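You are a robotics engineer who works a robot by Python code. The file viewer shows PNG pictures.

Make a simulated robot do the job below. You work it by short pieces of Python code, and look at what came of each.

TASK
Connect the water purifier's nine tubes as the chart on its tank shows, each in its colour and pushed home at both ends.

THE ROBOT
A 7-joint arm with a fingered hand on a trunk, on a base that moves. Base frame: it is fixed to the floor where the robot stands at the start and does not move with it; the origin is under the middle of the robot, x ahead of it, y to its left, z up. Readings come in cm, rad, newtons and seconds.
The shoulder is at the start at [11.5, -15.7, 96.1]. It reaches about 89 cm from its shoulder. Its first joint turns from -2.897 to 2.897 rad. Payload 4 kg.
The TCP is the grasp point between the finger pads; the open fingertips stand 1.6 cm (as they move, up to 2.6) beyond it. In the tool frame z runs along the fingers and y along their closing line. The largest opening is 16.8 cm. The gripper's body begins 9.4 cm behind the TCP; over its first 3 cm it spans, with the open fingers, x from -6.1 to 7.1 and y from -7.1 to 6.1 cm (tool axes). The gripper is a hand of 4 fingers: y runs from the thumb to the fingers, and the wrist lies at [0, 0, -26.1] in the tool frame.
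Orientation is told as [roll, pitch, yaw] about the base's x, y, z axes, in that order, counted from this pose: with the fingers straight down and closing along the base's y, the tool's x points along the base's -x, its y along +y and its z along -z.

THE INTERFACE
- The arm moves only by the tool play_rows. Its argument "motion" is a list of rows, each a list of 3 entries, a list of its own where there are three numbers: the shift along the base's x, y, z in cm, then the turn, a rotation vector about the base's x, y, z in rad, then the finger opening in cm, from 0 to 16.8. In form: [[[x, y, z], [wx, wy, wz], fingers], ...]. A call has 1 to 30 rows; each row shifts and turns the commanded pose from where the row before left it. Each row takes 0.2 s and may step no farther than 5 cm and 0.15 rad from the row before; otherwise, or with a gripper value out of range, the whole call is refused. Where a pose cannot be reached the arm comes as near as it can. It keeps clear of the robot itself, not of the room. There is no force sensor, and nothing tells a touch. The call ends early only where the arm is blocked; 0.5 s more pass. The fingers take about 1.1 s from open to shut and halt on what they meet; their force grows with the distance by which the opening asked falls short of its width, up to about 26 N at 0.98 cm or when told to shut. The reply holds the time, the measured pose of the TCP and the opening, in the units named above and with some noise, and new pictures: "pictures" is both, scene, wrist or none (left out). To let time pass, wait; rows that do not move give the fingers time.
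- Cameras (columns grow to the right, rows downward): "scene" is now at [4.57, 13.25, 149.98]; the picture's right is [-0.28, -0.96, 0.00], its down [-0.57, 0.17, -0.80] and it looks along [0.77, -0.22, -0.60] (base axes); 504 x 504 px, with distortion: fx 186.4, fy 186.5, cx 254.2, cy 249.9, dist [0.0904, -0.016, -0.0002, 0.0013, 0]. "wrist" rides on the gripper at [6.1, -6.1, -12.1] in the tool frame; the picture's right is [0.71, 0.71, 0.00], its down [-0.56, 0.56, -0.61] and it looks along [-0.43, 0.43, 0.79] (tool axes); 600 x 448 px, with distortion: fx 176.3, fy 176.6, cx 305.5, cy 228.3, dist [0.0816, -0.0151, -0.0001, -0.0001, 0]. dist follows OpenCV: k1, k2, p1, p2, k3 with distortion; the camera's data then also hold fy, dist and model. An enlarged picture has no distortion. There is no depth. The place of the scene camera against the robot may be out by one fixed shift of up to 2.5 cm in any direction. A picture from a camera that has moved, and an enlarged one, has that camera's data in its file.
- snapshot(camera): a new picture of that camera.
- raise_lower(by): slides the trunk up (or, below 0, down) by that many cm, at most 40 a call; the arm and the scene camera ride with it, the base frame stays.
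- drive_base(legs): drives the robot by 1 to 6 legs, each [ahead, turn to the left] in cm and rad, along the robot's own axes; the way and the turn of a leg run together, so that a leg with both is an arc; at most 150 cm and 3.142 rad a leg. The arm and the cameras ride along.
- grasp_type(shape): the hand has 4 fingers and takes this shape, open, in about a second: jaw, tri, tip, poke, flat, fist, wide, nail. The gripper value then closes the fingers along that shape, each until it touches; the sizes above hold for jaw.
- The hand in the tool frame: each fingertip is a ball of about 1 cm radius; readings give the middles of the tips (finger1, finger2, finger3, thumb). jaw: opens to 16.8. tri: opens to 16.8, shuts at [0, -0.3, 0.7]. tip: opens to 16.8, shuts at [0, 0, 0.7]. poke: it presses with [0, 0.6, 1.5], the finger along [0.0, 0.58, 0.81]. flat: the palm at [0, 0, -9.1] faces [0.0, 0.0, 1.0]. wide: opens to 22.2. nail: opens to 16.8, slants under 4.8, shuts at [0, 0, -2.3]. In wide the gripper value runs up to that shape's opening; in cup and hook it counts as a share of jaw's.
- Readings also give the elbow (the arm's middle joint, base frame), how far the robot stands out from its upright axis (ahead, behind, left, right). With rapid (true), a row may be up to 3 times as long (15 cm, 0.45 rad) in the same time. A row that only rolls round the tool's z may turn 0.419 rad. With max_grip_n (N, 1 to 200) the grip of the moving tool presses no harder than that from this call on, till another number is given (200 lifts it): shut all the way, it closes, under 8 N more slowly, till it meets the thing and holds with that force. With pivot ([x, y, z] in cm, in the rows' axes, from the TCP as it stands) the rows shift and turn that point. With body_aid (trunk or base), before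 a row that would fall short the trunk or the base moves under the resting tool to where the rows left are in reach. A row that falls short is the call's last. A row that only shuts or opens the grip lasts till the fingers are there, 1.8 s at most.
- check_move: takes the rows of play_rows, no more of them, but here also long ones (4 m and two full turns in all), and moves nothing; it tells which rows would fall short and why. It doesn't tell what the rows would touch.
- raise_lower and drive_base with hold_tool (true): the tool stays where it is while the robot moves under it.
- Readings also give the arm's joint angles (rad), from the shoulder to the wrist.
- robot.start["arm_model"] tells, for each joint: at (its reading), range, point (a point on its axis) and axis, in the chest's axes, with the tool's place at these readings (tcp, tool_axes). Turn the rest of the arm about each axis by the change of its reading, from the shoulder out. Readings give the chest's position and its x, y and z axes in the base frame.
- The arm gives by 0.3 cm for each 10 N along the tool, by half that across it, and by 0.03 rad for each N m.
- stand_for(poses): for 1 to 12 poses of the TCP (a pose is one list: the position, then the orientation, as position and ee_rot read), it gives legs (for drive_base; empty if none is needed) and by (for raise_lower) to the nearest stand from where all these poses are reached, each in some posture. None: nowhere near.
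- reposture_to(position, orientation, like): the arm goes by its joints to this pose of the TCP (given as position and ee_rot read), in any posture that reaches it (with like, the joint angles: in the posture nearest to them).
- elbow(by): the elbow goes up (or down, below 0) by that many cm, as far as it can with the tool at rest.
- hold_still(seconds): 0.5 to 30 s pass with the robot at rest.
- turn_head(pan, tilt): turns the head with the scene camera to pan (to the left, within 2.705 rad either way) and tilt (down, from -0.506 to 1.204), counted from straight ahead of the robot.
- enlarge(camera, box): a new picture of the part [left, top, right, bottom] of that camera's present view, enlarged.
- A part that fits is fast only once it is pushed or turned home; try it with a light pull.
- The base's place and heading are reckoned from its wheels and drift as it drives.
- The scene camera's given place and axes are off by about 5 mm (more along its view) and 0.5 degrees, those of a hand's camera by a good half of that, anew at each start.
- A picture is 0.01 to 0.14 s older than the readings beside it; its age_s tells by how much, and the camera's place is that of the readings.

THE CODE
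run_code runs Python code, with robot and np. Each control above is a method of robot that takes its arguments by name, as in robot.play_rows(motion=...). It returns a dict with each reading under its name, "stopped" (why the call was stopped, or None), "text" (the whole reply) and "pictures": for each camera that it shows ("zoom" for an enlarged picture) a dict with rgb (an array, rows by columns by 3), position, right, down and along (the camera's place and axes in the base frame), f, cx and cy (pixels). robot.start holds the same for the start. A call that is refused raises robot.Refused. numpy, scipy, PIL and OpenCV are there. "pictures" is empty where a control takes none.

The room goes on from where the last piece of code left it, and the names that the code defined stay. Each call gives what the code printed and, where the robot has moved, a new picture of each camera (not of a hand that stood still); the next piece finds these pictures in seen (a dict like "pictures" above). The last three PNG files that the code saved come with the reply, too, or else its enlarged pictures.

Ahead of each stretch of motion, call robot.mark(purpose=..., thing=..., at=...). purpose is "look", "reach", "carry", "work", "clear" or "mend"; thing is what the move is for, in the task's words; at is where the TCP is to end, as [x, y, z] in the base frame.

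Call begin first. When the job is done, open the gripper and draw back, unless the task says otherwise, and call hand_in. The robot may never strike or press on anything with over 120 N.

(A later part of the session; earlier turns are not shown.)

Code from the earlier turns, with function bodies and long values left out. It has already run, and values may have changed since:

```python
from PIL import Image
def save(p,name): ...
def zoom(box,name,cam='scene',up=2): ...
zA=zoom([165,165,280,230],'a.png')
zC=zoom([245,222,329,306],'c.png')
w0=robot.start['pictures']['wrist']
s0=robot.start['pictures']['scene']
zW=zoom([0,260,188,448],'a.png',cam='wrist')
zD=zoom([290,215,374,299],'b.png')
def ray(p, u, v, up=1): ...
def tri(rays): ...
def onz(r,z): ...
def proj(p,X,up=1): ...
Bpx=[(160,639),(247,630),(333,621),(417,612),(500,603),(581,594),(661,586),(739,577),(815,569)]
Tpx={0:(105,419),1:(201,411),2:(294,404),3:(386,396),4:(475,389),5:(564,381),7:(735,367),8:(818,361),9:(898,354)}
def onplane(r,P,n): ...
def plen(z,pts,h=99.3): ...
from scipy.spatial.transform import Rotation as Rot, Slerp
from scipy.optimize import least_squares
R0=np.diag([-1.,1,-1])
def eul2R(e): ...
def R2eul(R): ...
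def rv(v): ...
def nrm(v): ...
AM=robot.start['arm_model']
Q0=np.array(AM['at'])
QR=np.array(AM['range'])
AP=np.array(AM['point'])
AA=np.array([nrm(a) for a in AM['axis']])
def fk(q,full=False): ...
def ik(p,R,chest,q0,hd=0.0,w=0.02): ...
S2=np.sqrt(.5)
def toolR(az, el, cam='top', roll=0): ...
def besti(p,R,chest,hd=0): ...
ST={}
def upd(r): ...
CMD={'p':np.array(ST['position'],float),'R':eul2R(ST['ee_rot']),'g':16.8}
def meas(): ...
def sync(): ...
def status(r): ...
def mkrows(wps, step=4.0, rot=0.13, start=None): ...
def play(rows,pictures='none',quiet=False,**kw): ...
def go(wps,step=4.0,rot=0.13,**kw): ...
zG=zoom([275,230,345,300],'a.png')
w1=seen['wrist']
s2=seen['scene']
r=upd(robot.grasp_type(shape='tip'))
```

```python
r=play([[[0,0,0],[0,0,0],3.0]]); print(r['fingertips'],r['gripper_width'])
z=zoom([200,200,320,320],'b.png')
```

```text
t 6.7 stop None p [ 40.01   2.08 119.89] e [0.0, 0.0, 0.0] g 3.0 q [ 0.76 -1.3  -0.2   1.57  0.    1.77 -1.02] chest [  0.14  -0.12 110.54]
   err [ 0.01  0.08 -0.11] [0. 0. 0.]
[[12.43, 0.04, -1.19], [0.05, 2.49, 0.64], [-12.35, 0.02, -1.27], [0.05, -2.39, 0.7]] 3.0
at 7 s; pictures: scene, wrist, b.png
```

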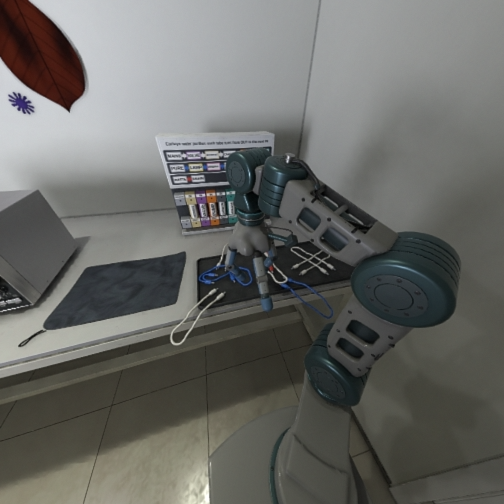

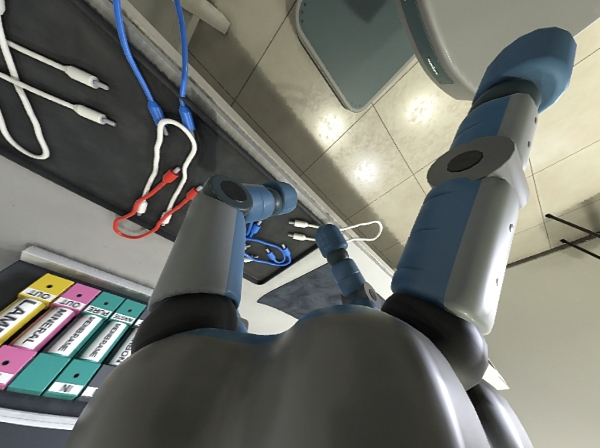

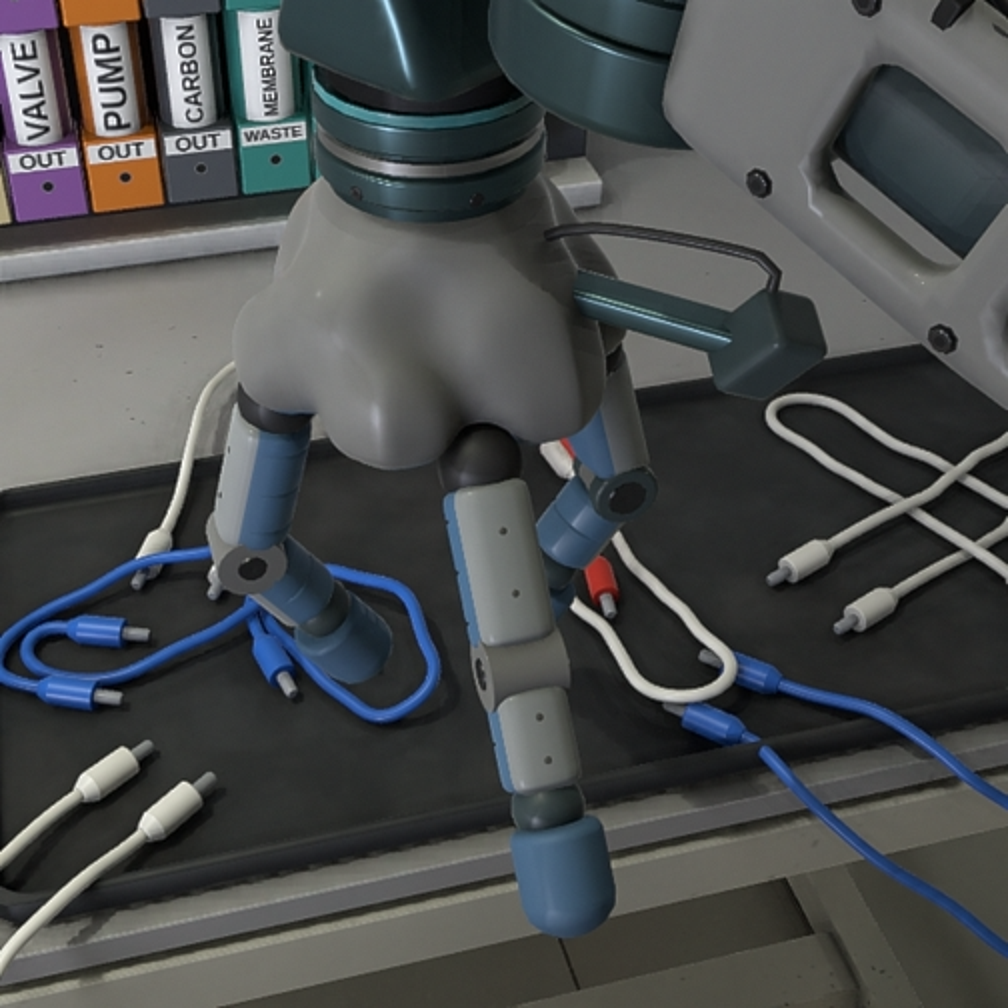

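```python
w2=seen['wrist']; zTip=z
wz1=zoom([0,0,260,194],'a.png',cam='wrist',up=1)
wz2=zoom([0,230,220,394],'a.png',cam='wrist',up=1)
r=upd(robot.grasp_type(shape='tri')); print(r['fingertips'],r['gripper_width']); CMD['g']=16.8
r=play([[[0,0,0],[0,0,0],2.0]]); print(r['fingertips'],r['gripper_width'])
z=zoom([200,200,320,320],'b.png')
```

```text
[[9.36, 0.02, 0.67], [0.02, 9.24, 0.78], [-9.36, -0.03, 0.63], [0.01, -9.2, 0.73]] 16.59
t 10.5 stop None p [ 40.01   2.08 119.89] e [0.0, 0.0, 0.0] g 2.03 q [ 0.76 -1.3  -0.2   1.57  0.    1.77 -1.02] chest [  0.14  -0.12 110.54]
   err [ 0.01  0.08 -0.11] [0. 0. 0.]
[[1.44, -0.01, 0.41], [0.01, 1.48, 0.42], [-1.49, 0.05, 0.48], [-0.04, -1.68, 0.52]] 2.03
at 11 s; pictures: scene, wrist, a.png, b.png
```

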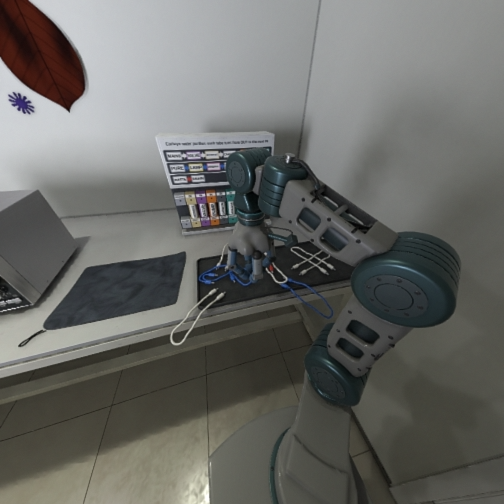

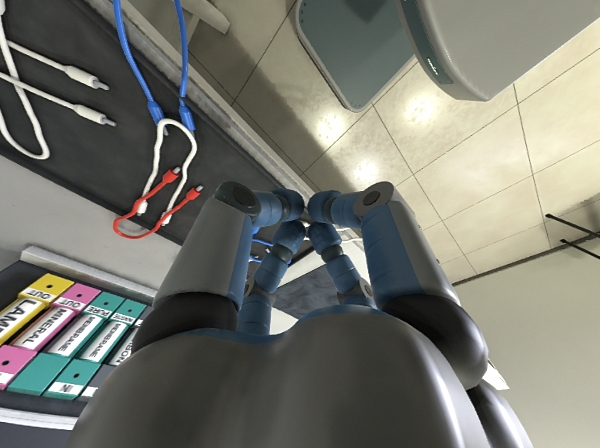

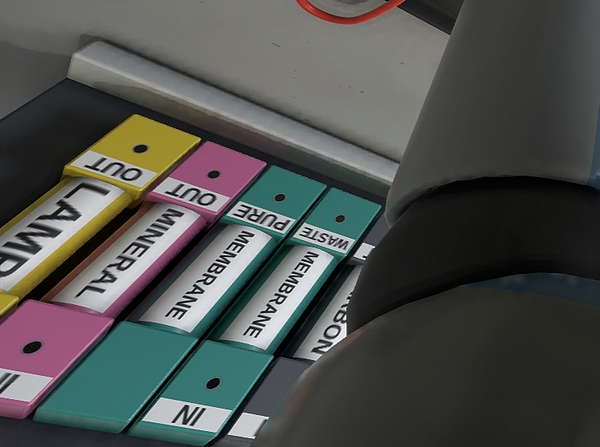

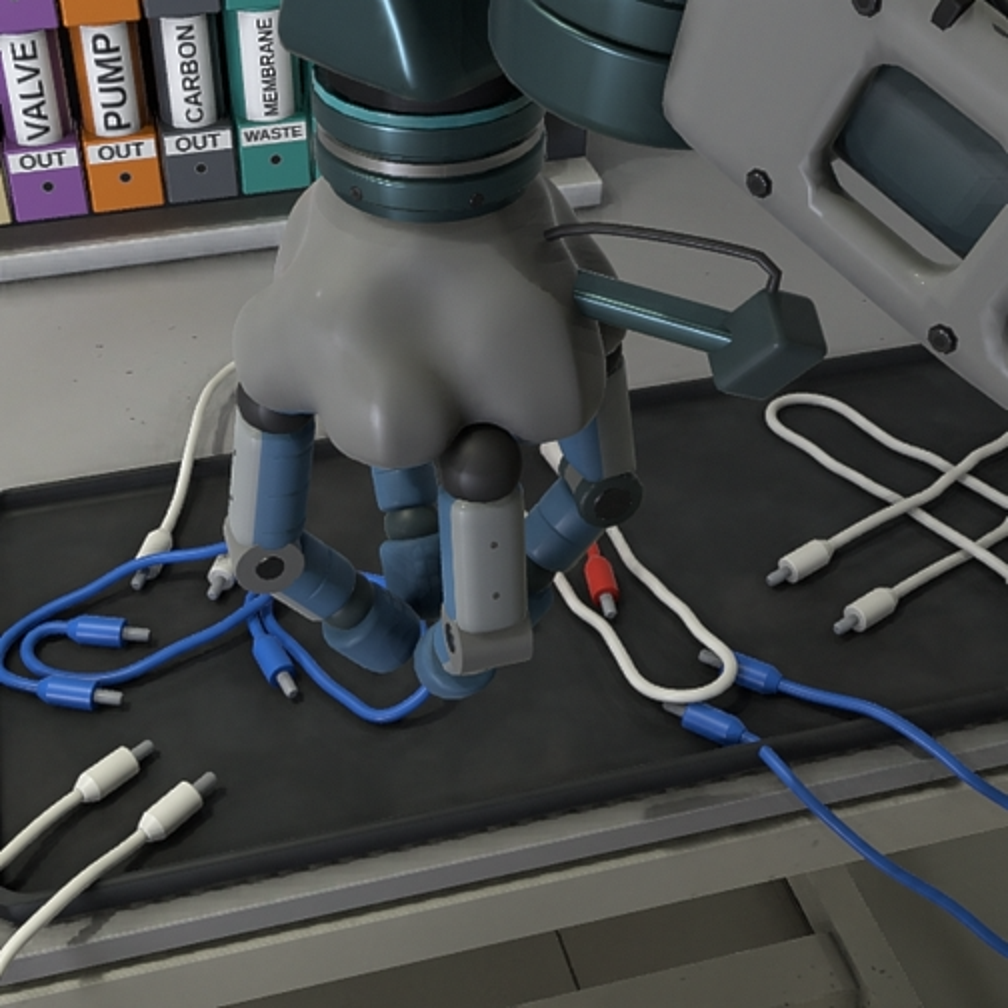

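```python
zTri=z; w3=seen['wrist']
zw=zoom([200,150,420,314],'a.png',cam='wrist')
p,R=meas()
def toolray(r,p,R): return R.T@(r[0]-p), R.T@r[1]
print('cam in tool',R.T@(zw['position']-p))
for nm,px in [('f2 knuckle',(265,567)),('thumb knuckle',(613,497))]:
    r_=toolray(ray(zTri,*px,2),p,R); print(nm,onplane(r_,np.array([1.1,0,0]),np.array([1,0,0])))
for nm,px in [('f2 knuckle',(253,568)),('thumb knuckle',(627,494))]:
    r_=toolray(ray(zTip,*px,2),p,R); print(nm,'at 3.0',onplane(r_,np.array([1.1,0,0]),np.array([1,0,0])))
r_=toolray(ray(w3,232,191),p,R); print(onplane(r_,np.array([1.1,0,0]),np.array([1,0,0])))
r_=toolray(ray(w3,371,198),p,R); print(onplane(r_,np.array([0,-1.1,0]),np.array([0,1,0])))
r_=toolray(ray(w2,233,190),p,R); print(onplane(r_,np.array([1.1,0,0]),np.array([1,0,0])))
r_=toolray(ray(w1,177,167),p,R); print(onplane(r_,np.array([1.1,0,0]),np.array([1,0,0])))
for f in ST['fingertips']: print(proj(zw,p+R@np.array(f),2),proj(zTri,p+R@np.array(f),2))
Image.fromarray(wz1['rgb']).resize((1200,894),Image.BICUBIC).save('b.png')
```

```text
cam in tool [  6.1   -6.2  -12.01]
f2 knuckle [ 1.1   7.07 -5.71]
thumb knuckle [ 1.1  -3.64 -5.89]
f2 knuckle at 3.0 [ 1.1   7.42 -5.75]
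thumb knuckle at 3.0 [ 1.1  -4.09 -5.9 ]
[ 1.1  -5.96 -4.48]
[ 5.42 -1.1  -4.42]
[ 1.1  -5.95 -4.36]
[ 1.1  -7.84 -5.33]
[649.47 320.7 ] [499.06 675.02]
[646.16 429.82] [442.3  653.77]
[518.12 429.88] [471.34 615.8 ]
[499.39 308.95] [533.95 635.95]
at 11 s; pictures: a.png, b.png
```

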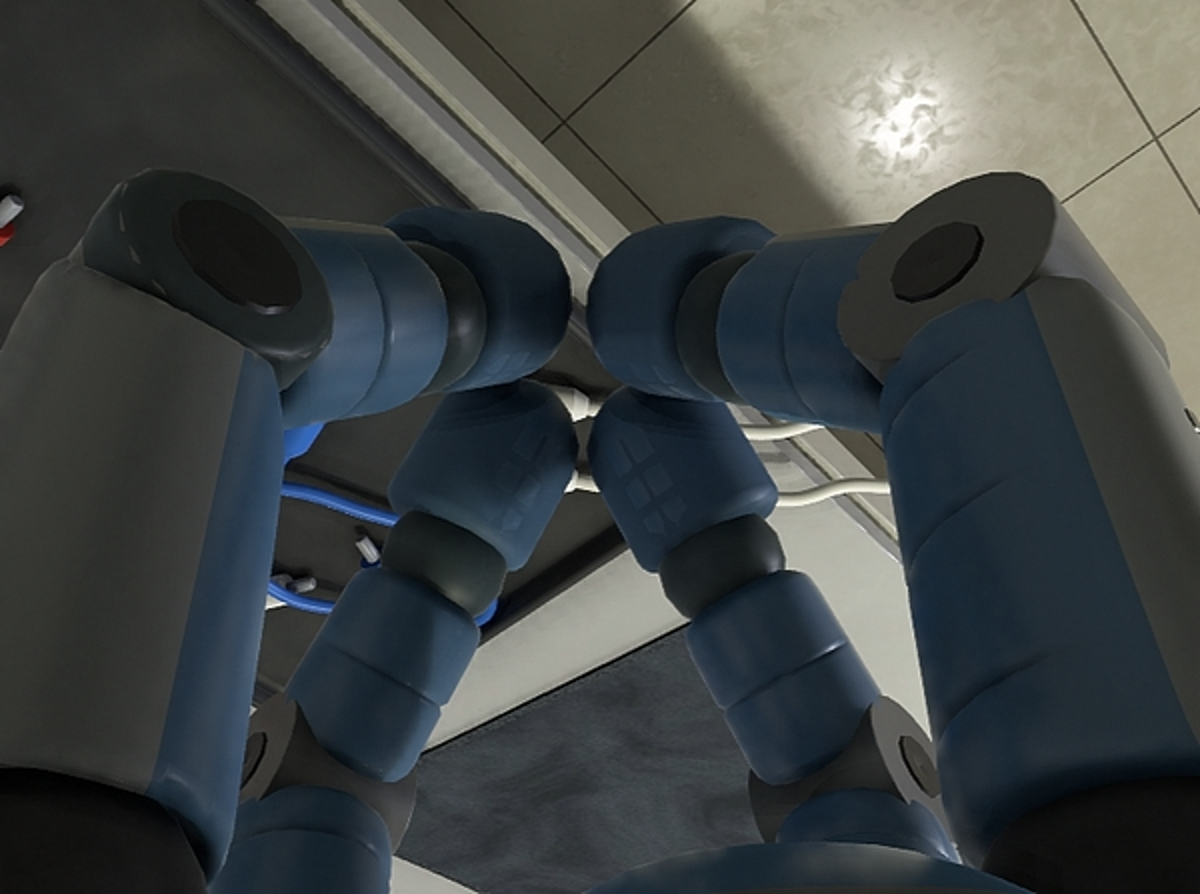

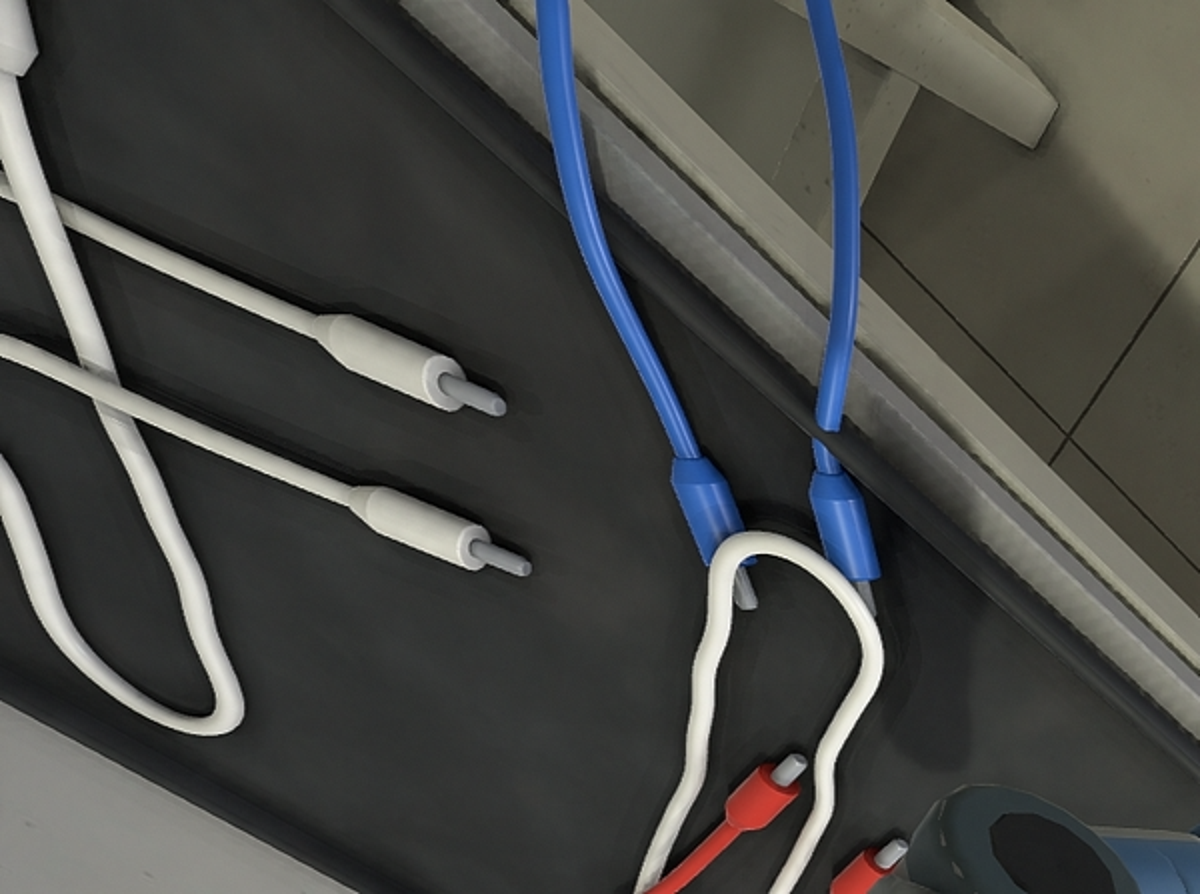

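```python
from scipy import ndimage as ndi
def holefit(z,u,v,rad,up=1):
    if up!=1: u=(u+.5)/up-.5; v=(v+.5)/up-.5
    g=z['rgb'].astype(float).max(2); 
    x0,x1,y0,y1=int(max(0,u-rad)),int(min(g.shape[1],u+rad+1)),int(max(0,v-rad)),int(min(g.shape[0],v+rad+1))
    s=g[y0:y1,x0:x1]
    if s.size<9: return None
    sm=ndi.gaussian_filter(s,0.8); lo=sm.min(); bg=np.median(s); th=lo+(min(bg,110)-lo)*0.5
    lab,n=ndi.label(sm<th); iy,ix=np.unravel_index(sm.argmin(),sm.shape); m=lab==lab[iy,ix]
    if m[0].any() or m[-1].any() or m[:,0].any() or m[:,-1].any(): return None
    md=ndi.binary_dilation(m,iterations=1); w=np.clip((th+(th-lo)*.6-s)/((th-lo)*1.2),0,1)*md
    yy,xx=np.mgrid[y0:y1,x0:x1]; W=w.sum(); cu,cv=(w*xx).sum()/W,(w*yy).sum()/W
    return cu,cv,W
OBS=[]
def meta(z): return {k:v for k,v in z.items() if k!='rgb'}
def addobs(cam,z,name,u,v,up=1,sig=1.0,base=0):
    if up!=1: u=(u+.5)/up-.5; v=(v+.5)/up-.5
    OBS.append(dict(cam=cam,z=meta(z),name=name,uv=np.array([u,v]),sig=sig,base=base))
def addhole(cam,z,name,u,v,rad,up=1,base=0):
    h=holefit(z,u,v,rad,up)
    if h is None: print('no hole',name); return
    addobs(cam,z,name,h[0],h[1],1,0.5,base); return h
for i,p_ in enumerate(Bpx): addhole('s',zA,f'B{i}',*p_,8,2)
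for i,p_ in Tpx.items(): addhole('s',zA,f'T{i}',*p_,8,2)
print(addhole('w',zW,'B8',105,842,16,2),addhole('w',zW,'B7',265,852,16,2))
for n_,p_ in {'B8':(140,149),'B7':(213,174),'B6':(279,198),'B5':(340,219),'T7':(32,347),'T5':(213,382)}.items(): print(n_,addhole('w',wz2,n_,*p_,13))
for n_,p_ in {'B2':(48,187),'B3':(124,177),'B4':(200,168),'B5':(275,160)}.items(): addhole('s',zTip,n_,*p_,7,2)
for n_,l in {'W4a_tip':[('w',zW,383,316),('w',wz1,524,569),('s',zD,57,511),('s',zG,246,559)],
 'W4b_tip':[('w',zW,323,228),('w',wz1,500,407),('s',zD,159,577),('s',zG,362,641)],
 'W4a_j':[('w',zW,132,295),('w',wz1,353,497),('s',zD,147,460),('s',zG,347,498)],
 'W4b_j':[('w',wz1,318,326),('s',zG,456,581)],
 'Rb_tip':[('w',wz1,798,762),('s',zC,343,472),('s',zTip,610,610)],
 'Ra_tip':[('w',wz1,900,848),('s',zC,222,484)],
 'B3a_j':[('w',wz1,686,459),('s',zC,597,571),('s',zG,262,739)],
 'B3b_j':[('w',wz1,828,472),('s',zC,543,642),('s',zG,200,826)]}.items():
    for c,z_,u,v in l: addobs(c,z_,n_,u,v,2,1.5)
CAL={'s':np.zeros(6),'w':np.zeros(6)}
def cor(z,cam,cal=None):
    c=(cal or CAL)[cam]; Rc=np.c_[z['right'],z['down'],z['along']]
    U,_,Vt=np.linalg.svd(Rc); Rc=U@Vt
    o=dict(z); R2=Rc@rv(c[3:])
    o['position']=np.array(z['position'])+(Rc@c[:3] if cam=='w' else c[:3])
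    o['right'],o['down'],o['along']=R2.T; return o
def grid(g):
    # g: x0,y0,z0,yaw,pitch,rowdist
    ey=np.array([np.sin(g[3]),-np.cos(g[3]),0]); P={}
    for i in range(10):
        P[f'B{i}']=g[:3]+ey*g[4]*i; P[f'T{i}']=P[f'B{i}']+[0,0,g[5]]
    return P
def ba():
    free=sorted({o['name'] for o in OBS if not(len(o['name'])==2)})
    X0=[tri([ray(o['z'],*o['uv']) for o in OBS if o['name']==n])[0] for n in free]
    x0=np.r_[CAL['s'],CAL['w'],[103,23.8,105.8,-0.03,5.1,13.3],np.ravel(X0)]
    def f(x):
        cal={'s':x[:6],'w':x[6:12]}; P=grid(x[12:18]); P.update({n:x[18+3*i:21+3*i] for i,n in enumerate(free)})
        res=[(proj(cor(o['z'],o['cam'],cal),P[o['name']])-o['uv'])/o['sig'] for o in OBS]
        return np.r_[np.ravel(res),x[:3]/1.5,x[3:6]/0.007,x[6:9]/0.2,x[9:12]/0.004]
    s=least_squares(f,x0,loss='soft_l1'); x=s.x; sd=np.sqrt(np.diag(np.linalg.inv(s.jac.T@s.jac)))
    print('rms',np.sqrt((s.fun**2).mean())); print('s',x[:3],x[3:6]*57.3,sd[:3]);print('w',x[6:9],x[9:12]*57.3,sd[6:9]);print('grid',x[12:18].round(3).tolist(),sd[12:18])
    CAL['s'],CAL['w']=x[:6],x[6:12]
    for i,n in enumerate(free): print(n,x[18+3*i:21+3*i])
    return x[12:18]
G=ba()
```

```text
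(np.float64(51.85450046093884), np.float64(420.8407747468804), np.float64(116.27308880582146)) (np.float64(132.25709126413332), np.float64(426.50286934127587), np.float64(94.37189968168155))
B8 (np.float64(140.03317869379603), np.float64(148.39973588044668), np.float64(86.50065587095641))
B7 (np.float64(213.26385610090156), np.float64(174.05593001890236), np.float64(69.1924416275173))
B6 (np.float64(279.53900259723207), np.float64(197.1815123461809), np.float64(60.105109754599304))
B5 (np.float64(339.7332333768651), np.float64(218.30182601045956), np.float64(52.48836204039784))
T7 (np.float64(31.710872724740117), np.float64(347.0285049063898), np.float64(155.75599191299875))
T5 (np.float64(212.7314216770676), np.float64(383.0311680579268), np.float64(106.32064110395658))
rms 0.3822667218932323
s [-0.68 -1.54 -0.75] [ 0.05 -0.18  0.06] [0.25 0.3  0.32]
w [0.01 0.02 0.  ] [ 0.23  0.21 -0.43] [0.2 0.2 0.2]
grid [99.946, 22.266, 106.301, -0.027, 4.999, 12.984] [0.25 0.33 0.39 0.   0.01 0.04]
B3a_j [ 51.1  -17.82  99.89]
B3b_j [ 48.09 -14.47 100.5 ]
Ra_tip [ 58.19  -7.37 100.3 ]
Rb_tip [ 57.72 -11.53 100.25]
W4a_j [ 58.79 -24.18 100.8 ]
W4a_tip [ 57.61 -20.22 100.3 ]
W4b_j [ 54.61 -25.64 100.76]
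W4b_tip [ 53.3  -21.84 100.45]
at 11 s; pictures: none, as the robot has not moved
```

```python
from PIL import ImageDraw
DIM=dict(rp=0.3,Lp=1.3,rb=0.75,Lb=2.3,Lc=0.6,rc=0.4)
def basis(a):
    a=nrm(a); e1=nrm(np.cross(a,[0,0,1.]) if abs(a[2])<.95 else np.cross(a,[1.,0,0])); return e1,np.cross(a,e1)
def plug_curves(tip,a,C,D=None):
    D=D or DIM; a=nrm(a); e1,e2=basis(a); t=np.linspace(0,2*np.pi,37); circ=np.outer(np.cos(t),e1)+np.outer(np.sin(t),e2)
    prof=[(0,D['rp']),(D['Lp'],D['rp']),(D['Lp'],D['rb']),(D['Lp']+D['Lb'],D['rb']),(D['Lp']+D['Lb']+D['Lc'],D['rc'])]
    cs=[tip-a*s+r*circ for s,r in prof]
    v=C-tip; v=v-a*(v@a); d=np.linalg.norm(v); v/=d; w=np.cross(a,v)
    for i,j in ((0,1),(2,3),(3,4)):
        for sg in (1,-1):
            pts=[]
            for s,r in (prof[i],prof[j]):
                c=r/d; pts.append(tip-a*s+r*(c*v+sg*np.sqrt(1-c*c)*w))
            cs.append(np.array(pts))
    return cs
def show(z,cam,name,plugs=(),pts=(),up=2,crop=None,gamma=1.0,lines=()):
    zc=cor(z,cam); rgb=z['rgb']
    if gamma!=1: rgb=(255*(rgb/255.)**gamma).astype(np.uint8)
    im=Image.fromarray(rgb); im=im.resize((int(im.width*up),int(im.height*up)),Image.BICUBIC); d=ImageDraw.Draw(im)
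    for tip,a in plugs:
        for c in plug_curves(np.array(tip),a,zc['position']):
            d.line([tuple(q) for q in proj(zc,c,up)],fill=(0,255,0),width=1)
    for c in lines: d.line([tuple(q) for q in proj(zc,np.array(c),up)],fill=(255,255,0),width=1)
    for X in pts:
        u,v=proj(zc,X,up); d.line([u-5,v,u+5,v],fill=(255,0,255)); d.line([u,v-5,u,v+5],fill=(255,0,255))
    if crop: im=im.crop([int(c*up) for c in crop])
    im.save(name); return im
ta=np.array([57.61,-20.22,100.3]); aa=nrm(ta-[58.79,-24.18,100.8]); tb=np.array([53.3,-21.84,100.45]); ab=nrm(tb-[54.61,-25.64,100.76])
show(zW,'w','a.png',[(ta,aa),(tb,ab)],up=5,crop=[0,60,220,190]);
show(wz1,'w','b.png',[(ta,aa),(tb,ab)],up=6,crop=[140,145,290,300]);
show(zG,'s','c.png',[(ta,aa),(tb,ab)],up=7,crop=[110,230,250,340]);
```

```text
at 11 s; pictures: a.png, b.png, c.png
```

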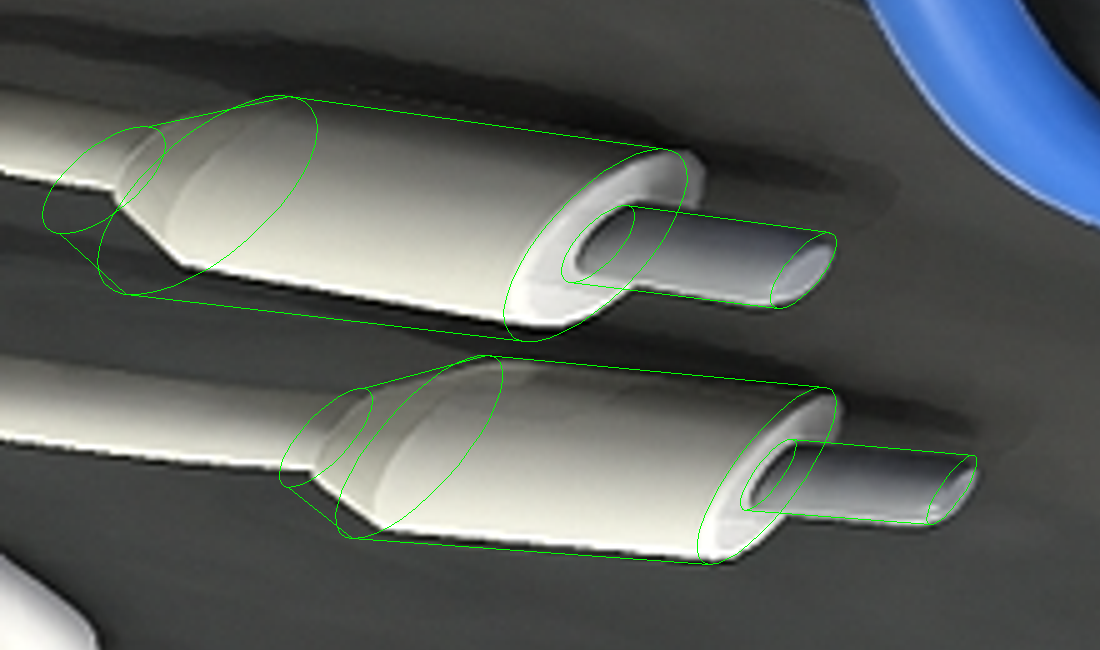

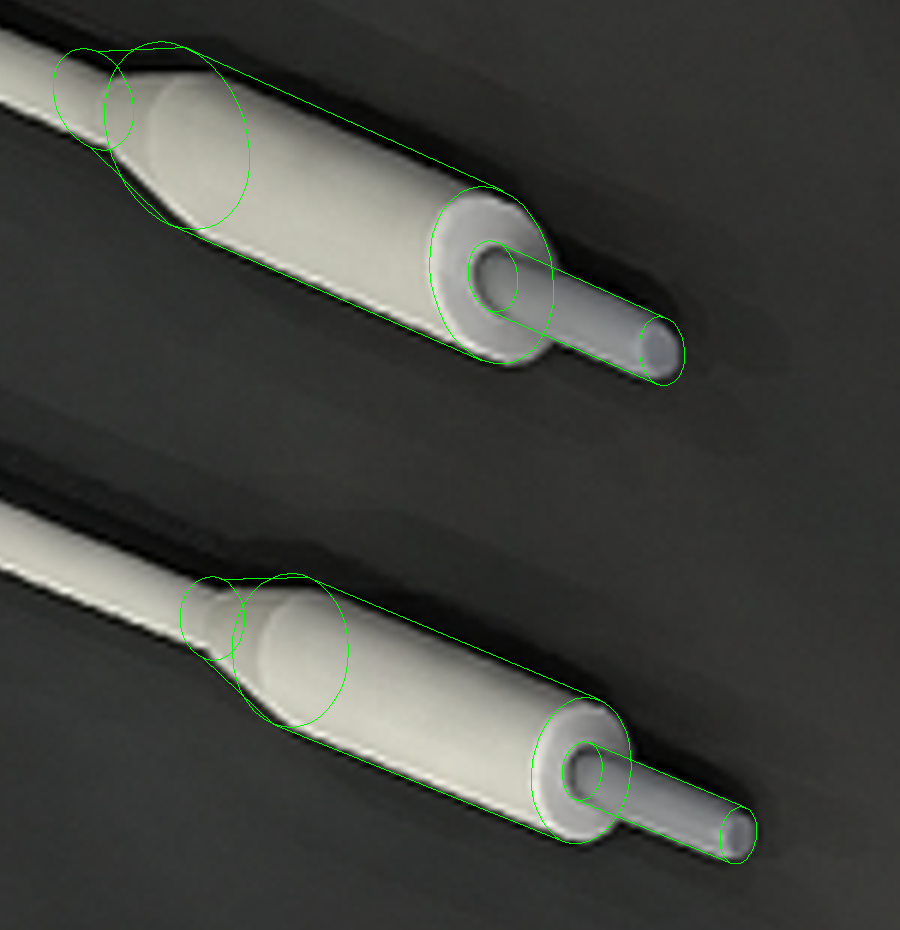

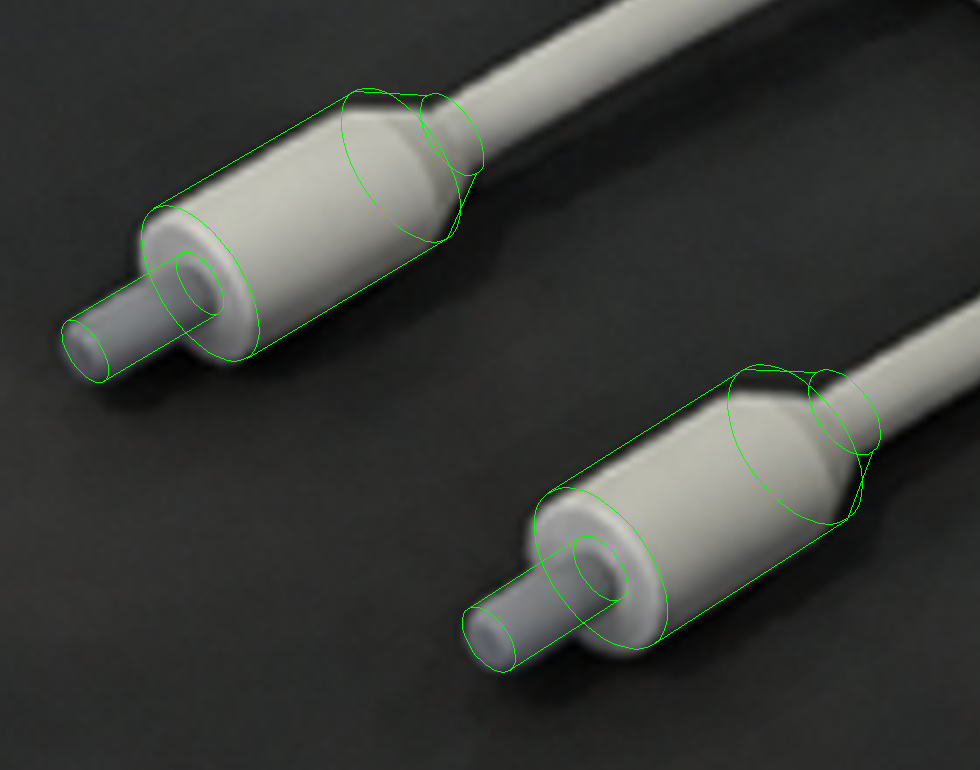

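```python
def plug_inside(P,tip,a,D,m=0.02):
    d=P-tip; s=-(d@a); r=np.linalg.norm(d+s[...,None]*a,axis=-1); L1=D['Lp'];L2=L1+D['Lb'];L3=L2+D['Lc']
    rr=np.where(s<m,-1,np.where(s<L1+m,D['rp'],np.where(s<L2,D['rb'],np.where(s<L3,D['rb']+(D['rc']-D['rb'])*(s-L2)/D['Lc'],np.where(s<L3+3,0.3,-1)))))
    return r<rr-m
def contour(tip,a,C,D):
    a=nrm(a); v=C-tip; v=v-a*(v@a); d=np.linalg.norm(v); v/=d; w=np.cross(a,v); L1=D['Lp'];L2=L1+D['Lb'];L3=L2+D['Lc']
    P=[];T=[]
    for r,ss in ((D['rp'],np.linspace(.12,L1-.08,9)),(D['rb'],np.linspace(L1+.12,L2-.1,14))):
        c=r/d
        for sg in (1,-1):
            for s in ss: P.append(tip-a*s+r*(c*v+sg*np.sqrt(1-c*c)*w)); T.append(a)
    for s in np.linspace(L2+.1,L3-.12,4):
        k=(D['rb']-D['rc'])/D['Lc']; r=D['rb']-k*(s-L2); h=(C-(tip-a*s))@a; c=(r+k*h)/d
        c=np.clip(c,-.99,.99)
        for sg in (1,-1):
            e=c*v+sg*np.sqrt(1-c*c)*w; P.append(tip-a*s+r*e); T.append(nrm(a+k*e))
    for s,r,n in ((0.02,D['rp']-0.02,14),(L1+0.01,D['rb']-.01,28)):
        for t in np.arange(n)*2*np.pi/n:
            P.append(tip-a*s+r*(np.cos(t)*v+np.sin(t)*w)); T.append(-np.sin(t)*v+np.cos(t)*w)
    return np.array(P),np.array(T)
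def capsule_hit(P,C,caps):
    hit=np.zeros(len(P),bool); ts=np.linspace(0.02,1,120)**2
    Q=P[:,None]+(C-P)[:,None]*ts[None,:,None]
    for A,B_,r in caps:
        ab=B_-A; t=np.clip(((Q-A)@ab)/(ab@ab+1e-9),0,1); hit|=(np.linalg.norm(Q-A-t[...,None]*ab,axis=-1)<r).any(1)
    return hit
def a_from(az,el): return np.array([np.cos(el)*np.cos(az),np.cos(el)*np.sin(az),np.sin(el)])
def azel(a): a=nrm(a); return np.array([np.arctan2(a[1],a[0]),np.arcsin(a[2])])
def edge_meas(zc,img,tip,a,D,rng,caps=()):
    C=zc['position']; P,T=contour(tip,a,C,D)
    dirs=(C-P); dirs/=np.linalg.norm(dirs,axis=1)[:,None]
    Q=P[:,None]+dirs[:,None]*np.linspace(.08,4,60)[None,:,None]
    vis=~plug_inside(Q,tip,nrm(a),D,0.035).any(1)
    if len(caps): vis&=~capsule_hit(P,C,caps)
    uv=proj(zc,P); t2=proj(zc,P+T*.01)-uv; n2=np.c_[-t2[:,1],t2[:,0]]; n2/=np.linalg.norm(n2,axis=1)[:,None]+1e-12
    pxcm=zc['f']/((tip-C)@zc['along']); R_=max(2.,rng*pxcm); off=np.linspace(-R_,R_,41)
    out=[]
    for i in np.where(vis)[0]:
        q=uv[i]+off[:,None]*n2[i]
        if q.min()<2 or q[:,0].max()>img.shape[1]-3 or q[:,1].max()>img.shape[0]-3: continue
        f=lambda qq:np.stack([ndi.map_coordinates(img[...,c],[qq[:,1],qq[:,0]],order=1) for c in range(3)],1)
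        g=np.linalg.norm(f(q+n2[i]*.8)-f(q-n2[i]*.8),axis=1); gw=g*np.exp(-.5*(off/R_)**2); k=gw.argmax()
        if k in (0,40) or g[k]<7: continue
        lo,hi=max(0,k-3),min(41,k+4); k=lo+g[lo:hi].argmax()
        out.append((i,q[k],n2[i],min(1,g[k]/40)**.5))
    return out
def fitplug(views,tip,a,prior=None,rngs=(.2,.12,.07,.05),fitdim=False,verbose=True):
    # views: list of (z,cam[,caps]); prior(tip,a)->residuals
    x=np.r_[tip,azel(a)]; keys=['Lp','rb','Lb','rp','rc'] if fitdim else []; x=np.r_[x,[DIM[k] for k in keys]]
    V=[(cor(v[0],v[1]) if v[1] else v[0],ndi.gaussian_filter(v[0]['rgb'].astype(float),(.7,.7,0)),v[2] if len(v)>2 else ()) for v in views]
    def un(x): D=dict(DIM); D.update(zip(keys,x[5:])); return x[:3],a_from(*x[3:5]),D
    for rng in rngs:
        M=[edge_meas(zc,img,*un(x),rng,caps) for zc,img,caps in V]
        def f(x):
            t,a,D=un(x); res=[]
            for (zc,_,_),m in zip(V,M):
                if not m: continue
                P,_=contour(t,a,zc['position'],D); uv=proj(zc,P[[k[0] for k in m]])
                res.append(((uv-np.array([k[1] for k in m]))*np.array([k[2] for k in m])).sum(1)*np.array([k[3] for k in m])/0.7)
            if prior: res.append(np.atleast_1d(prior(t,a)))
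            return np.concatenate(res)
        s=least_squares(f,x,loss='cauchy',f_scale=1.5); x=s.x
    t,a,D=un(x)
    if verbose:
        try: sd=np.sqrt(np.diag(np.linalg.inv(s.jac.T@s.jac)))
        except Exception: sd=np.zeros(5)
        print('fit tip',t,'az,el',np.degrees(x[3:5]).round(1),'n',[len(m) for m in M],'med',np.median(abs(s.fun)).round(2),'sd',sd[:3],np.degrees(sd[3:5]),{k:round(float(D[k]),3) for k in keys})
    return t,a
DIM.update(Lp=1.2,Lb=2.2,rb=0.74)
ta,aa=fitplug([(zW,'w'),(wz1,'w'),(zG,'s')],ta,aa,fitdim=True)
tb,ab=fitplug([(zW,'w'),(wz1,'w'),(zG,'s')],tb,nrm(ab+[0,0,.08]),fitdim=True)
show(zW,'w','a.png',[(ta,aa),(tb,ab)],up=5,crop=[0,60,220,190]);
for nm,z_,cam,(u,v),X in [('B8',zW,'w',(52,421),grid(G)['B8']),('T7',wz2,'w',(32,347),grid(G)['T7']),('B3',zA,'s',(208,306),grid(G)['B3'])]:
    zc=cor(z_,cam); h=holefit(z_,u,v,14 if cam=='w' else 8); J=np.c_[proj(zc,X+[0,.1,0])-proj(zc,X),proj(zc,X+[0,0,.1])-proj(zc,X)]*10
    print(nm,'hole dia',2*np.sqrt(h[2]/abs(np.linalg.det(J))/np.pi))
```

```text
fit tip [ 57.54 -20.15 100.36] az,el [107.9  -4.7] n [92, 92, 92] med 0.55 sd [0.02 0.01 0.01] [0.35 0.3 ] {'Lp': 1.318, 'rb': 0.703, 'Lb': 2.214, 'rp': 0.273, 'rc': 0.407}
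fit tip [ 53.26 -21.81 100.51] az,el [111.7   1.1] n [91, 92, 93] med 0.55 sd [0.01 0.01 0.01] [0.28 0.26] {'Lp': 1.322, 'rb': 0.704, 'Lb': 2.183, 'rp': 0.273, 'rc': 0.431}
B8 hole dia 0.664380619431636
T7 hole dia 0.6805960908396569
B3 hole dia 0.6044839811104988
at 11 s; pictures: a.png
```

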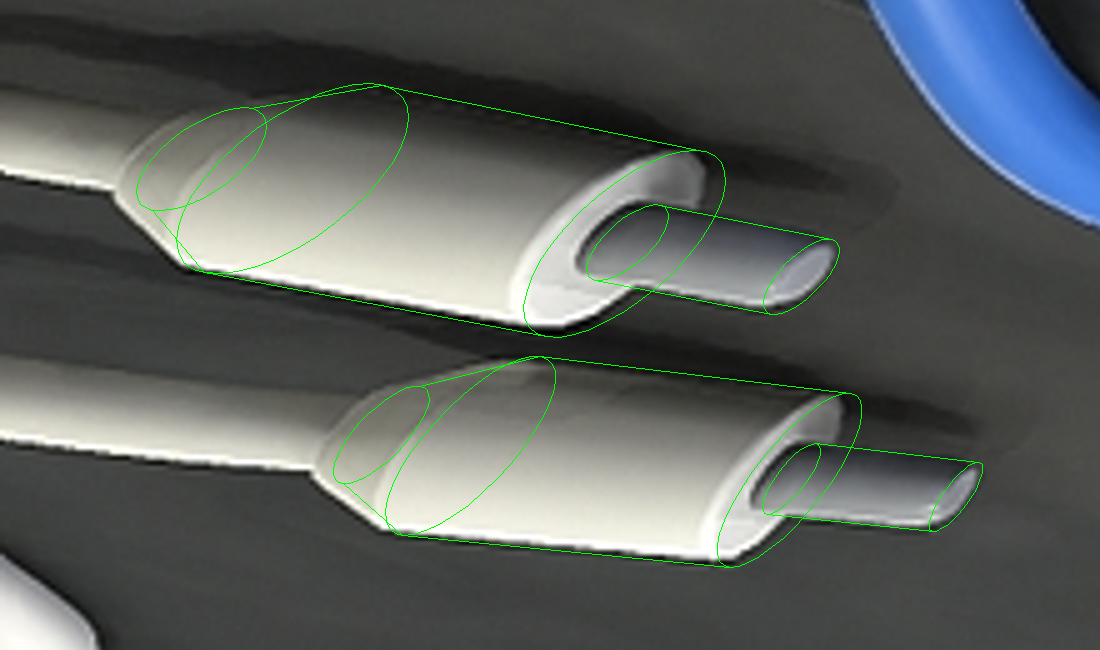

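```python
DIM.update(rp=0.275,Lp=1.31,rb=0.702,Lb=2.2,Lc=0.6,rc=0.42)
FD=np.array([[1,0,0],[0,1,0],[-1,0,0],[0,-1,0.]])
def handcaps(tips,p=np.zeros(3),R=np.eye(3),grow=0.):
    caps=[]
    for t,d in zip(np.array(tips,float),FD):
        a=t@d; side=(t-d*a)*[1,1,0]
        kr=np.interp(a,[1.45,2.5,5,9.3],[5.6,5.85,6.5,7.6]); kz=np.interp(a,[1.45,5,9.3],[-4.4,-4.6,-5.2])
        k=d*kr+side*.55+[0,0,kz]; b=d*4.5+[0,0,-10.]
        m=t+(k-t)*0.25
        caps+=[(t,m,1.08+grow),(m,k,0.92+grow),(k,k+1e-3,1.4+grow),(k,b,1.2+grow)]
    return [(p+R@A,p+R@B_,r) for A,B_,r in caps]
def tips_for(R,s_low,s_up):
    # R: tool orientation with level plug; lower = pair that is lower/rear
    zz=np.array([(R@d)[2] for d in FD]); return [FD[i]*np.sqrt(2)*(s_low if zz[i]<0 else s_up)+[0,0,.55] for i in range(4)], zz<0
for cam in ('left','top'):
  for nm,sl,back in (('body',1.66,3.4),('tube',1.26,4.55)):
    for e in (25,30,35,40,45,50,57):
        R=toolR(0,e,cam); tips,low=tips_for(R,sl,1.0); caps=handcaps(tips,np.zeros(3),R); C=R@np.array([6.1,-6.1,-12.1])
        pin=R@np.mean(np.array(tips)[low],0)+[0,0,-.3]
        P=np.array([pin+[back+k,0,0] for k in (-3,-2,-1.3,-.6,0,.3,.6,1,2,3,5)])
        v=nrm(P[4]-C)
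        print(cam,nm,e,''.join('#' if h else '.' for h in capsule_hit(P,C,caps)),'angle',np.degrees(np.arccos(v[0])).round(0),'front of hand vs shoulder',round(max(max(A[0],B_[0])+r for A,B_,r in caps)-(pin[0]+back-1.3),2),'lowest knuckle',round(min(A[2]-r for A,B_,r in caps[2::4])-pin[2]+.7,2))
```

```text
left body 25 .###....... angle 38.0 front of hand vs shoulder 0.1 lowest knuckle -0.51
left body 30 .##........ angle 41.0 front of hand vs shoulder 0.31 lowest knuckle -0.02
left body 35 .#...###... angle 44.0 front of hand vs shoulder 0.51 lowest knuckle 0.46
left body 40 ....#####.. angle 47.0 front of hand vs shoulder 0.69 lowest knuckle 0.94
left body 45 ...######.. angle 50.0 front of hand vs shoulder 0.86 lowest knuckle 1.4
left body 50 ...#######. angle 54.0 front of hand vs shoulder 1.02 lowest knuckle 1.86
left body 57 ..########. angle 59.0 front of hand vs shoulder 1.32 lowest knuckle 2.46
left tube 25 ##......... angle 35.0 front of hand vs shoulder -1.21 lowest knuckle -0.8
left tube 30 #####...... angle 38.0 front of hand vs shoulder -1.04 lowest knuckle -0.3
left tube 35 #######.... angle 41.0 front of hand vs shoulder -0.87 lowest knuckle 0.19
left tube 40 ########... angle 44.0 front of hand vs shoulder -0.72 lowest knuckle 0.68
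left tube 45 ########... angle 47.0 front of hand vs shoulder -0.57 lowest knuckle 1.16
left tube 50 .#######... angle 50.0 front of hand vs shoulder -0.44 lowest knuckle 1.63
left tube 57 .########## angle 54.0 front of hand vs shoulder -0.17 lowest knuckle 2.27
top body 25 ...##...... angle 55.0 front of hand vs shoulder 0.1 lowest knuckle -0.51
top body 30 ...#....... angle 59.0 front of hand vs shoulder 0.31 lowest knuckle -0.02
top body 35 ...#....... angle 64.0 front of hand vs shoulder 0.51 lowest knuckle 0.46
top body 40 ..##....... angle 68.0 front of hand vs shoulder 0.69 lowest knuckle 0.94
top body 45 ..##....... angle 73.0 front of hand vs shoulder 0.86 lowest knuckle 1.4
top body 50 ..##....... angle 78.0 front of hand vs shoulder 1.02 lowest knuckle 1.86
top body 57 ..#........ angle 84.0 front of hand vs shoulder 1.32 lowest knuckle 2.46
top tube 25 .#......... angle 51.0 front of hand vs shoulder -1.21 lowest knuckle -0.8
top tube 30 .#......... angle 55.0 front of hand vs shoulder -1.04 lowest knuckle -0.3
top tube 35 .#......... angle 59.0 front of hand vs shoulder -0.87 lowest knuckle 0.19
top tube 40 .#......... angle 64.0 front of hand vs shoulder -0.72 lowest knuckle 0.68
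top tube 45 ........... angle 68.0 front of hand vs shoulder -0.57 lowest knuckle 1.16
top tube 50 #.......... angle 73.0 front of hand vs shoulder -0.44 lowest knuckle 1.63
top tube 57 #.......... angle 79.0 front of hand vs shoulder -0.17 lowest knuckle 2.27
at 11 s; pictures: none, as the robot has not moved
```

```python
def W(z): return cor(z,'w')
def S(z): return cor(z,'s')
print('W1 apex',tri([ray(W(w1),381,230),ray(S(s0),169,333),ray(S(s2),174,343)]))
print('B3 apex',tri([ray(W(w0),75,129),ray(S(s2),330,317)]))
print('R apex',tri([ray(W(w2),117,230),ray(S(zC),205,116,2)]))
show(w1,'w','a.png',up=4,crop=[200,170,400,290]);
zH=zoom([160,255,260,355],'b.png')
def besti(p,R,chest,hd=0,q7s=(-2.5,0,2.5)):
    out=[]
    for q1 in (1.2,0.3,-0.6):
        for q7 in q7s:
            az=np.arctan2(p[1]-R[1,2]*26+10,p[0]-R[0,2]*26-chest[0]-15)
            q,e=ik(p,R,chest,np.array([q1,-az-q1,0.2,1.6,0,0.5,q7]),hd)
            out.append((round(e,2),q))
    out.sort(key=lambda t:t[0]); return out[0]
for d in (10,14):
    ch=np.array([d,0,110.6]); print('d',d)
    for nm,p,az in [('W1',(53,16,102),-60),('B0',(97,22,108),0),('B8',(96,-18,108),0),('T0',(97,22,121),0),('T9',(96,-23,121),0),('W3',(68,-9,102),10),('B3',(50,-18,102),45),('W4',(59,-24,102),111),('W5',(56,-33,102),-155),('B1',(64,15,102),-113),('R',(63,-8,102),172),('W2',(70,9,102),153)]:
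        for e_ in (45,57):
            e,q=besti(np.array(p,float),toolR(az,e_,'top'),ch); print(nm,e_,e,q)
```

```text
W1 apex (array([39.34, 27.07, 98.2 ]), [0.41, 0.44, 0.09])
B3 apex (array([ 33.89, -24.3 ,  98.74]), [0.86, 0.86])
R apex (array([ 84.98, -15.6 ,  97.4 ]), [0.28, 0.28])
d 10
W1 45 0.0 [-0.01 -1.45  0.43  1.89  1.42  1.13 -2.67]
W1 57 0.0 [ 0.31 -1.68  0.42  1.71  1.3   1.19 -2.7 ]
B0 45 0.0 [ 0.06 -0.59  0.98  0.57  0.55  0.81  2.34]
B0 57 1.46 [-0.37  0.02  1.06  0.34  0.39  1.11  2.29]
B8 45 0.0 [ 0.71 -0.54  0.76  0.96 -0.15  0.64  2.33]
B8 57 0.25 [ 0.33 -0.03  1.03  0.36 -0.41  1.16  2.48]
T0 45 1.91 [-0.42  0.06  0.87  0.36  0.46  1.04  2.19]
T0 57 4.85 [-0.38  0.07  0.87  0.33  0.3   1.18  2.32]
T9 45 1.68 [ 0.45 -0.06  0.85  0.38 -0.51  1.04  2.54]
T9 57 4.59 [ 0.41 -0.08  0.85  0.34 -0.33  1.19  2.41]
W3 45 0.0 [ 1.24 -1.35  0.05  2.24 -0.05  0.07  2.31]
W3 57 0.0 [ 1.18 -1.29  0.09  2.06 -0.04  0.42  2.32]
B3 45 0.0 [ 1.24 -0.16 -0.07  2.5  -1.03  0.66  1.19]
B3 57 0.0 [ 1.23 -0.38 -0.19  2.42 -0.84  0.75  1.36]
W4 45 2.83 [ 0.32  0.35  0.76  1.16  0.85  1.96 -1.17]
W4 57 0.0 [ 0.3   0.35  0.72  1.15  0.98  1.92 -1.26]
W5 45 3.88 [ 0.18  0.14  0.67  1.44  1.42  1.02 -2.87]
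W5 57 1.59 [ 0.3   0.06  0.63  1.36  1.42  1.15 -2.92]
B1 45 3.86 [-0.06 -0.43  0.77  1.13 -1.01  1.96 -0.37]
B1 57 0.24 [-0.05 -0.44  0.76  1.09 -1.09  1.96 -0.32]
R 45 0.92 [ 0.18 -0.01  0.74  1.19 -0.04  1.96 -0.77]
R 57 0.0 [ 0.62 -0.67  0.69  1.17  0.36  1.86 -0.97]
W2 45 4.82 [-0.25  0.17  0.85  0.95  0.76  1.96 -1.04]
W2 57 1.2 [-0.22  0.13  0.85  0.9   0.77  1.96 -1.02]
d 14
W1 45 0.0 [-0.01 -1.57  0.39  1.95  1.42  1.21 -2.57]
W1 57 0.0 [ 0.34 -1.82  0.39  1.76  1.31  1.24 -2.61]
B0 45 0.0 [ 0.3  -0.94  0.91  0.7   0.63  0.75  2.39]
B0 57 0.0 [-0.15 -0.33  0.95  0.5   0.59  1.1   2.23]
B8 45 0.0 [ 0.83 -0.69  0.62  1.2  -0.12  0.54  2.32]
B8 57 0.0 [ 0.64 -0.45  0.75  0.85 -0.18  0.96  2.34]
T0 45 0.31 [-0.49  0.09  0.78  0.44  0.61  1.08  2.09]
T0 57 3.19 [-0.45  0.12  0.79  0.41  0.4   1.24  2.23]
T9 45 0.15 [ 0.52 -0.09  0.77  0.47 -0.66  1.07  2.64]
T9 57 3.01 [ 0.48 -0.13  0.77  0.43 -0.44  1.24  2.5 ]
W3 45 0.0 [ 1.32 -1.47 -0.04  2.35 -0.02  0.05  2.34]
W3 57 0.0 [ 1.26 -1.4  -0.01  2.17 -0.02  0.4   2.34]
B3 45 0.0 [ 1.5  -0.45 -0.09  2.52 -1.02  0.64  1.2 ]
B3 57 0.0 [ 1.29 -0.32 -0.29  2.52 -0.89  0.81  1.3 ]
W4 45 1.36 [ 0.32  0.43  0.7   1.28  0.83  1.96 -1.23]
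W4 57 0.0 [-0.02  0.85  0.69  1.18  0.7   1.88 -1.15]
W5 45 2.45 [ 0.19  0.17  0.61  1.55  1.42  1.01 -2.86]
W5 57 0.22 [ 0.31  0.09  0.57  1.47  1.42  1.15 -2.94]
B1 45 2.48 [-0.02 -0.55  0.72  1.25 -1.01  1.96 -0.29]
B1 57 1.51 [-0.63 -0.03  0.54  1.53  1.42  1.29 -2.65]
R 45 0.0 [ 0.55 -0.55  0.7   1.28  0.27  1.96 -0.94]
R 57 0.0 [ 0.67 -0.78  0.58  1.38  0.65  1.79 -1.21]
W2 45 3.28 [-0.33  0.28  0.78  1.11  0.8   1.96 -1.12]
W2 57 0.0 [-0.09 -0.07  0.76  1.09  1.03  1.96 -1.23]
at 11 s; pictures: a.png, b.png
```

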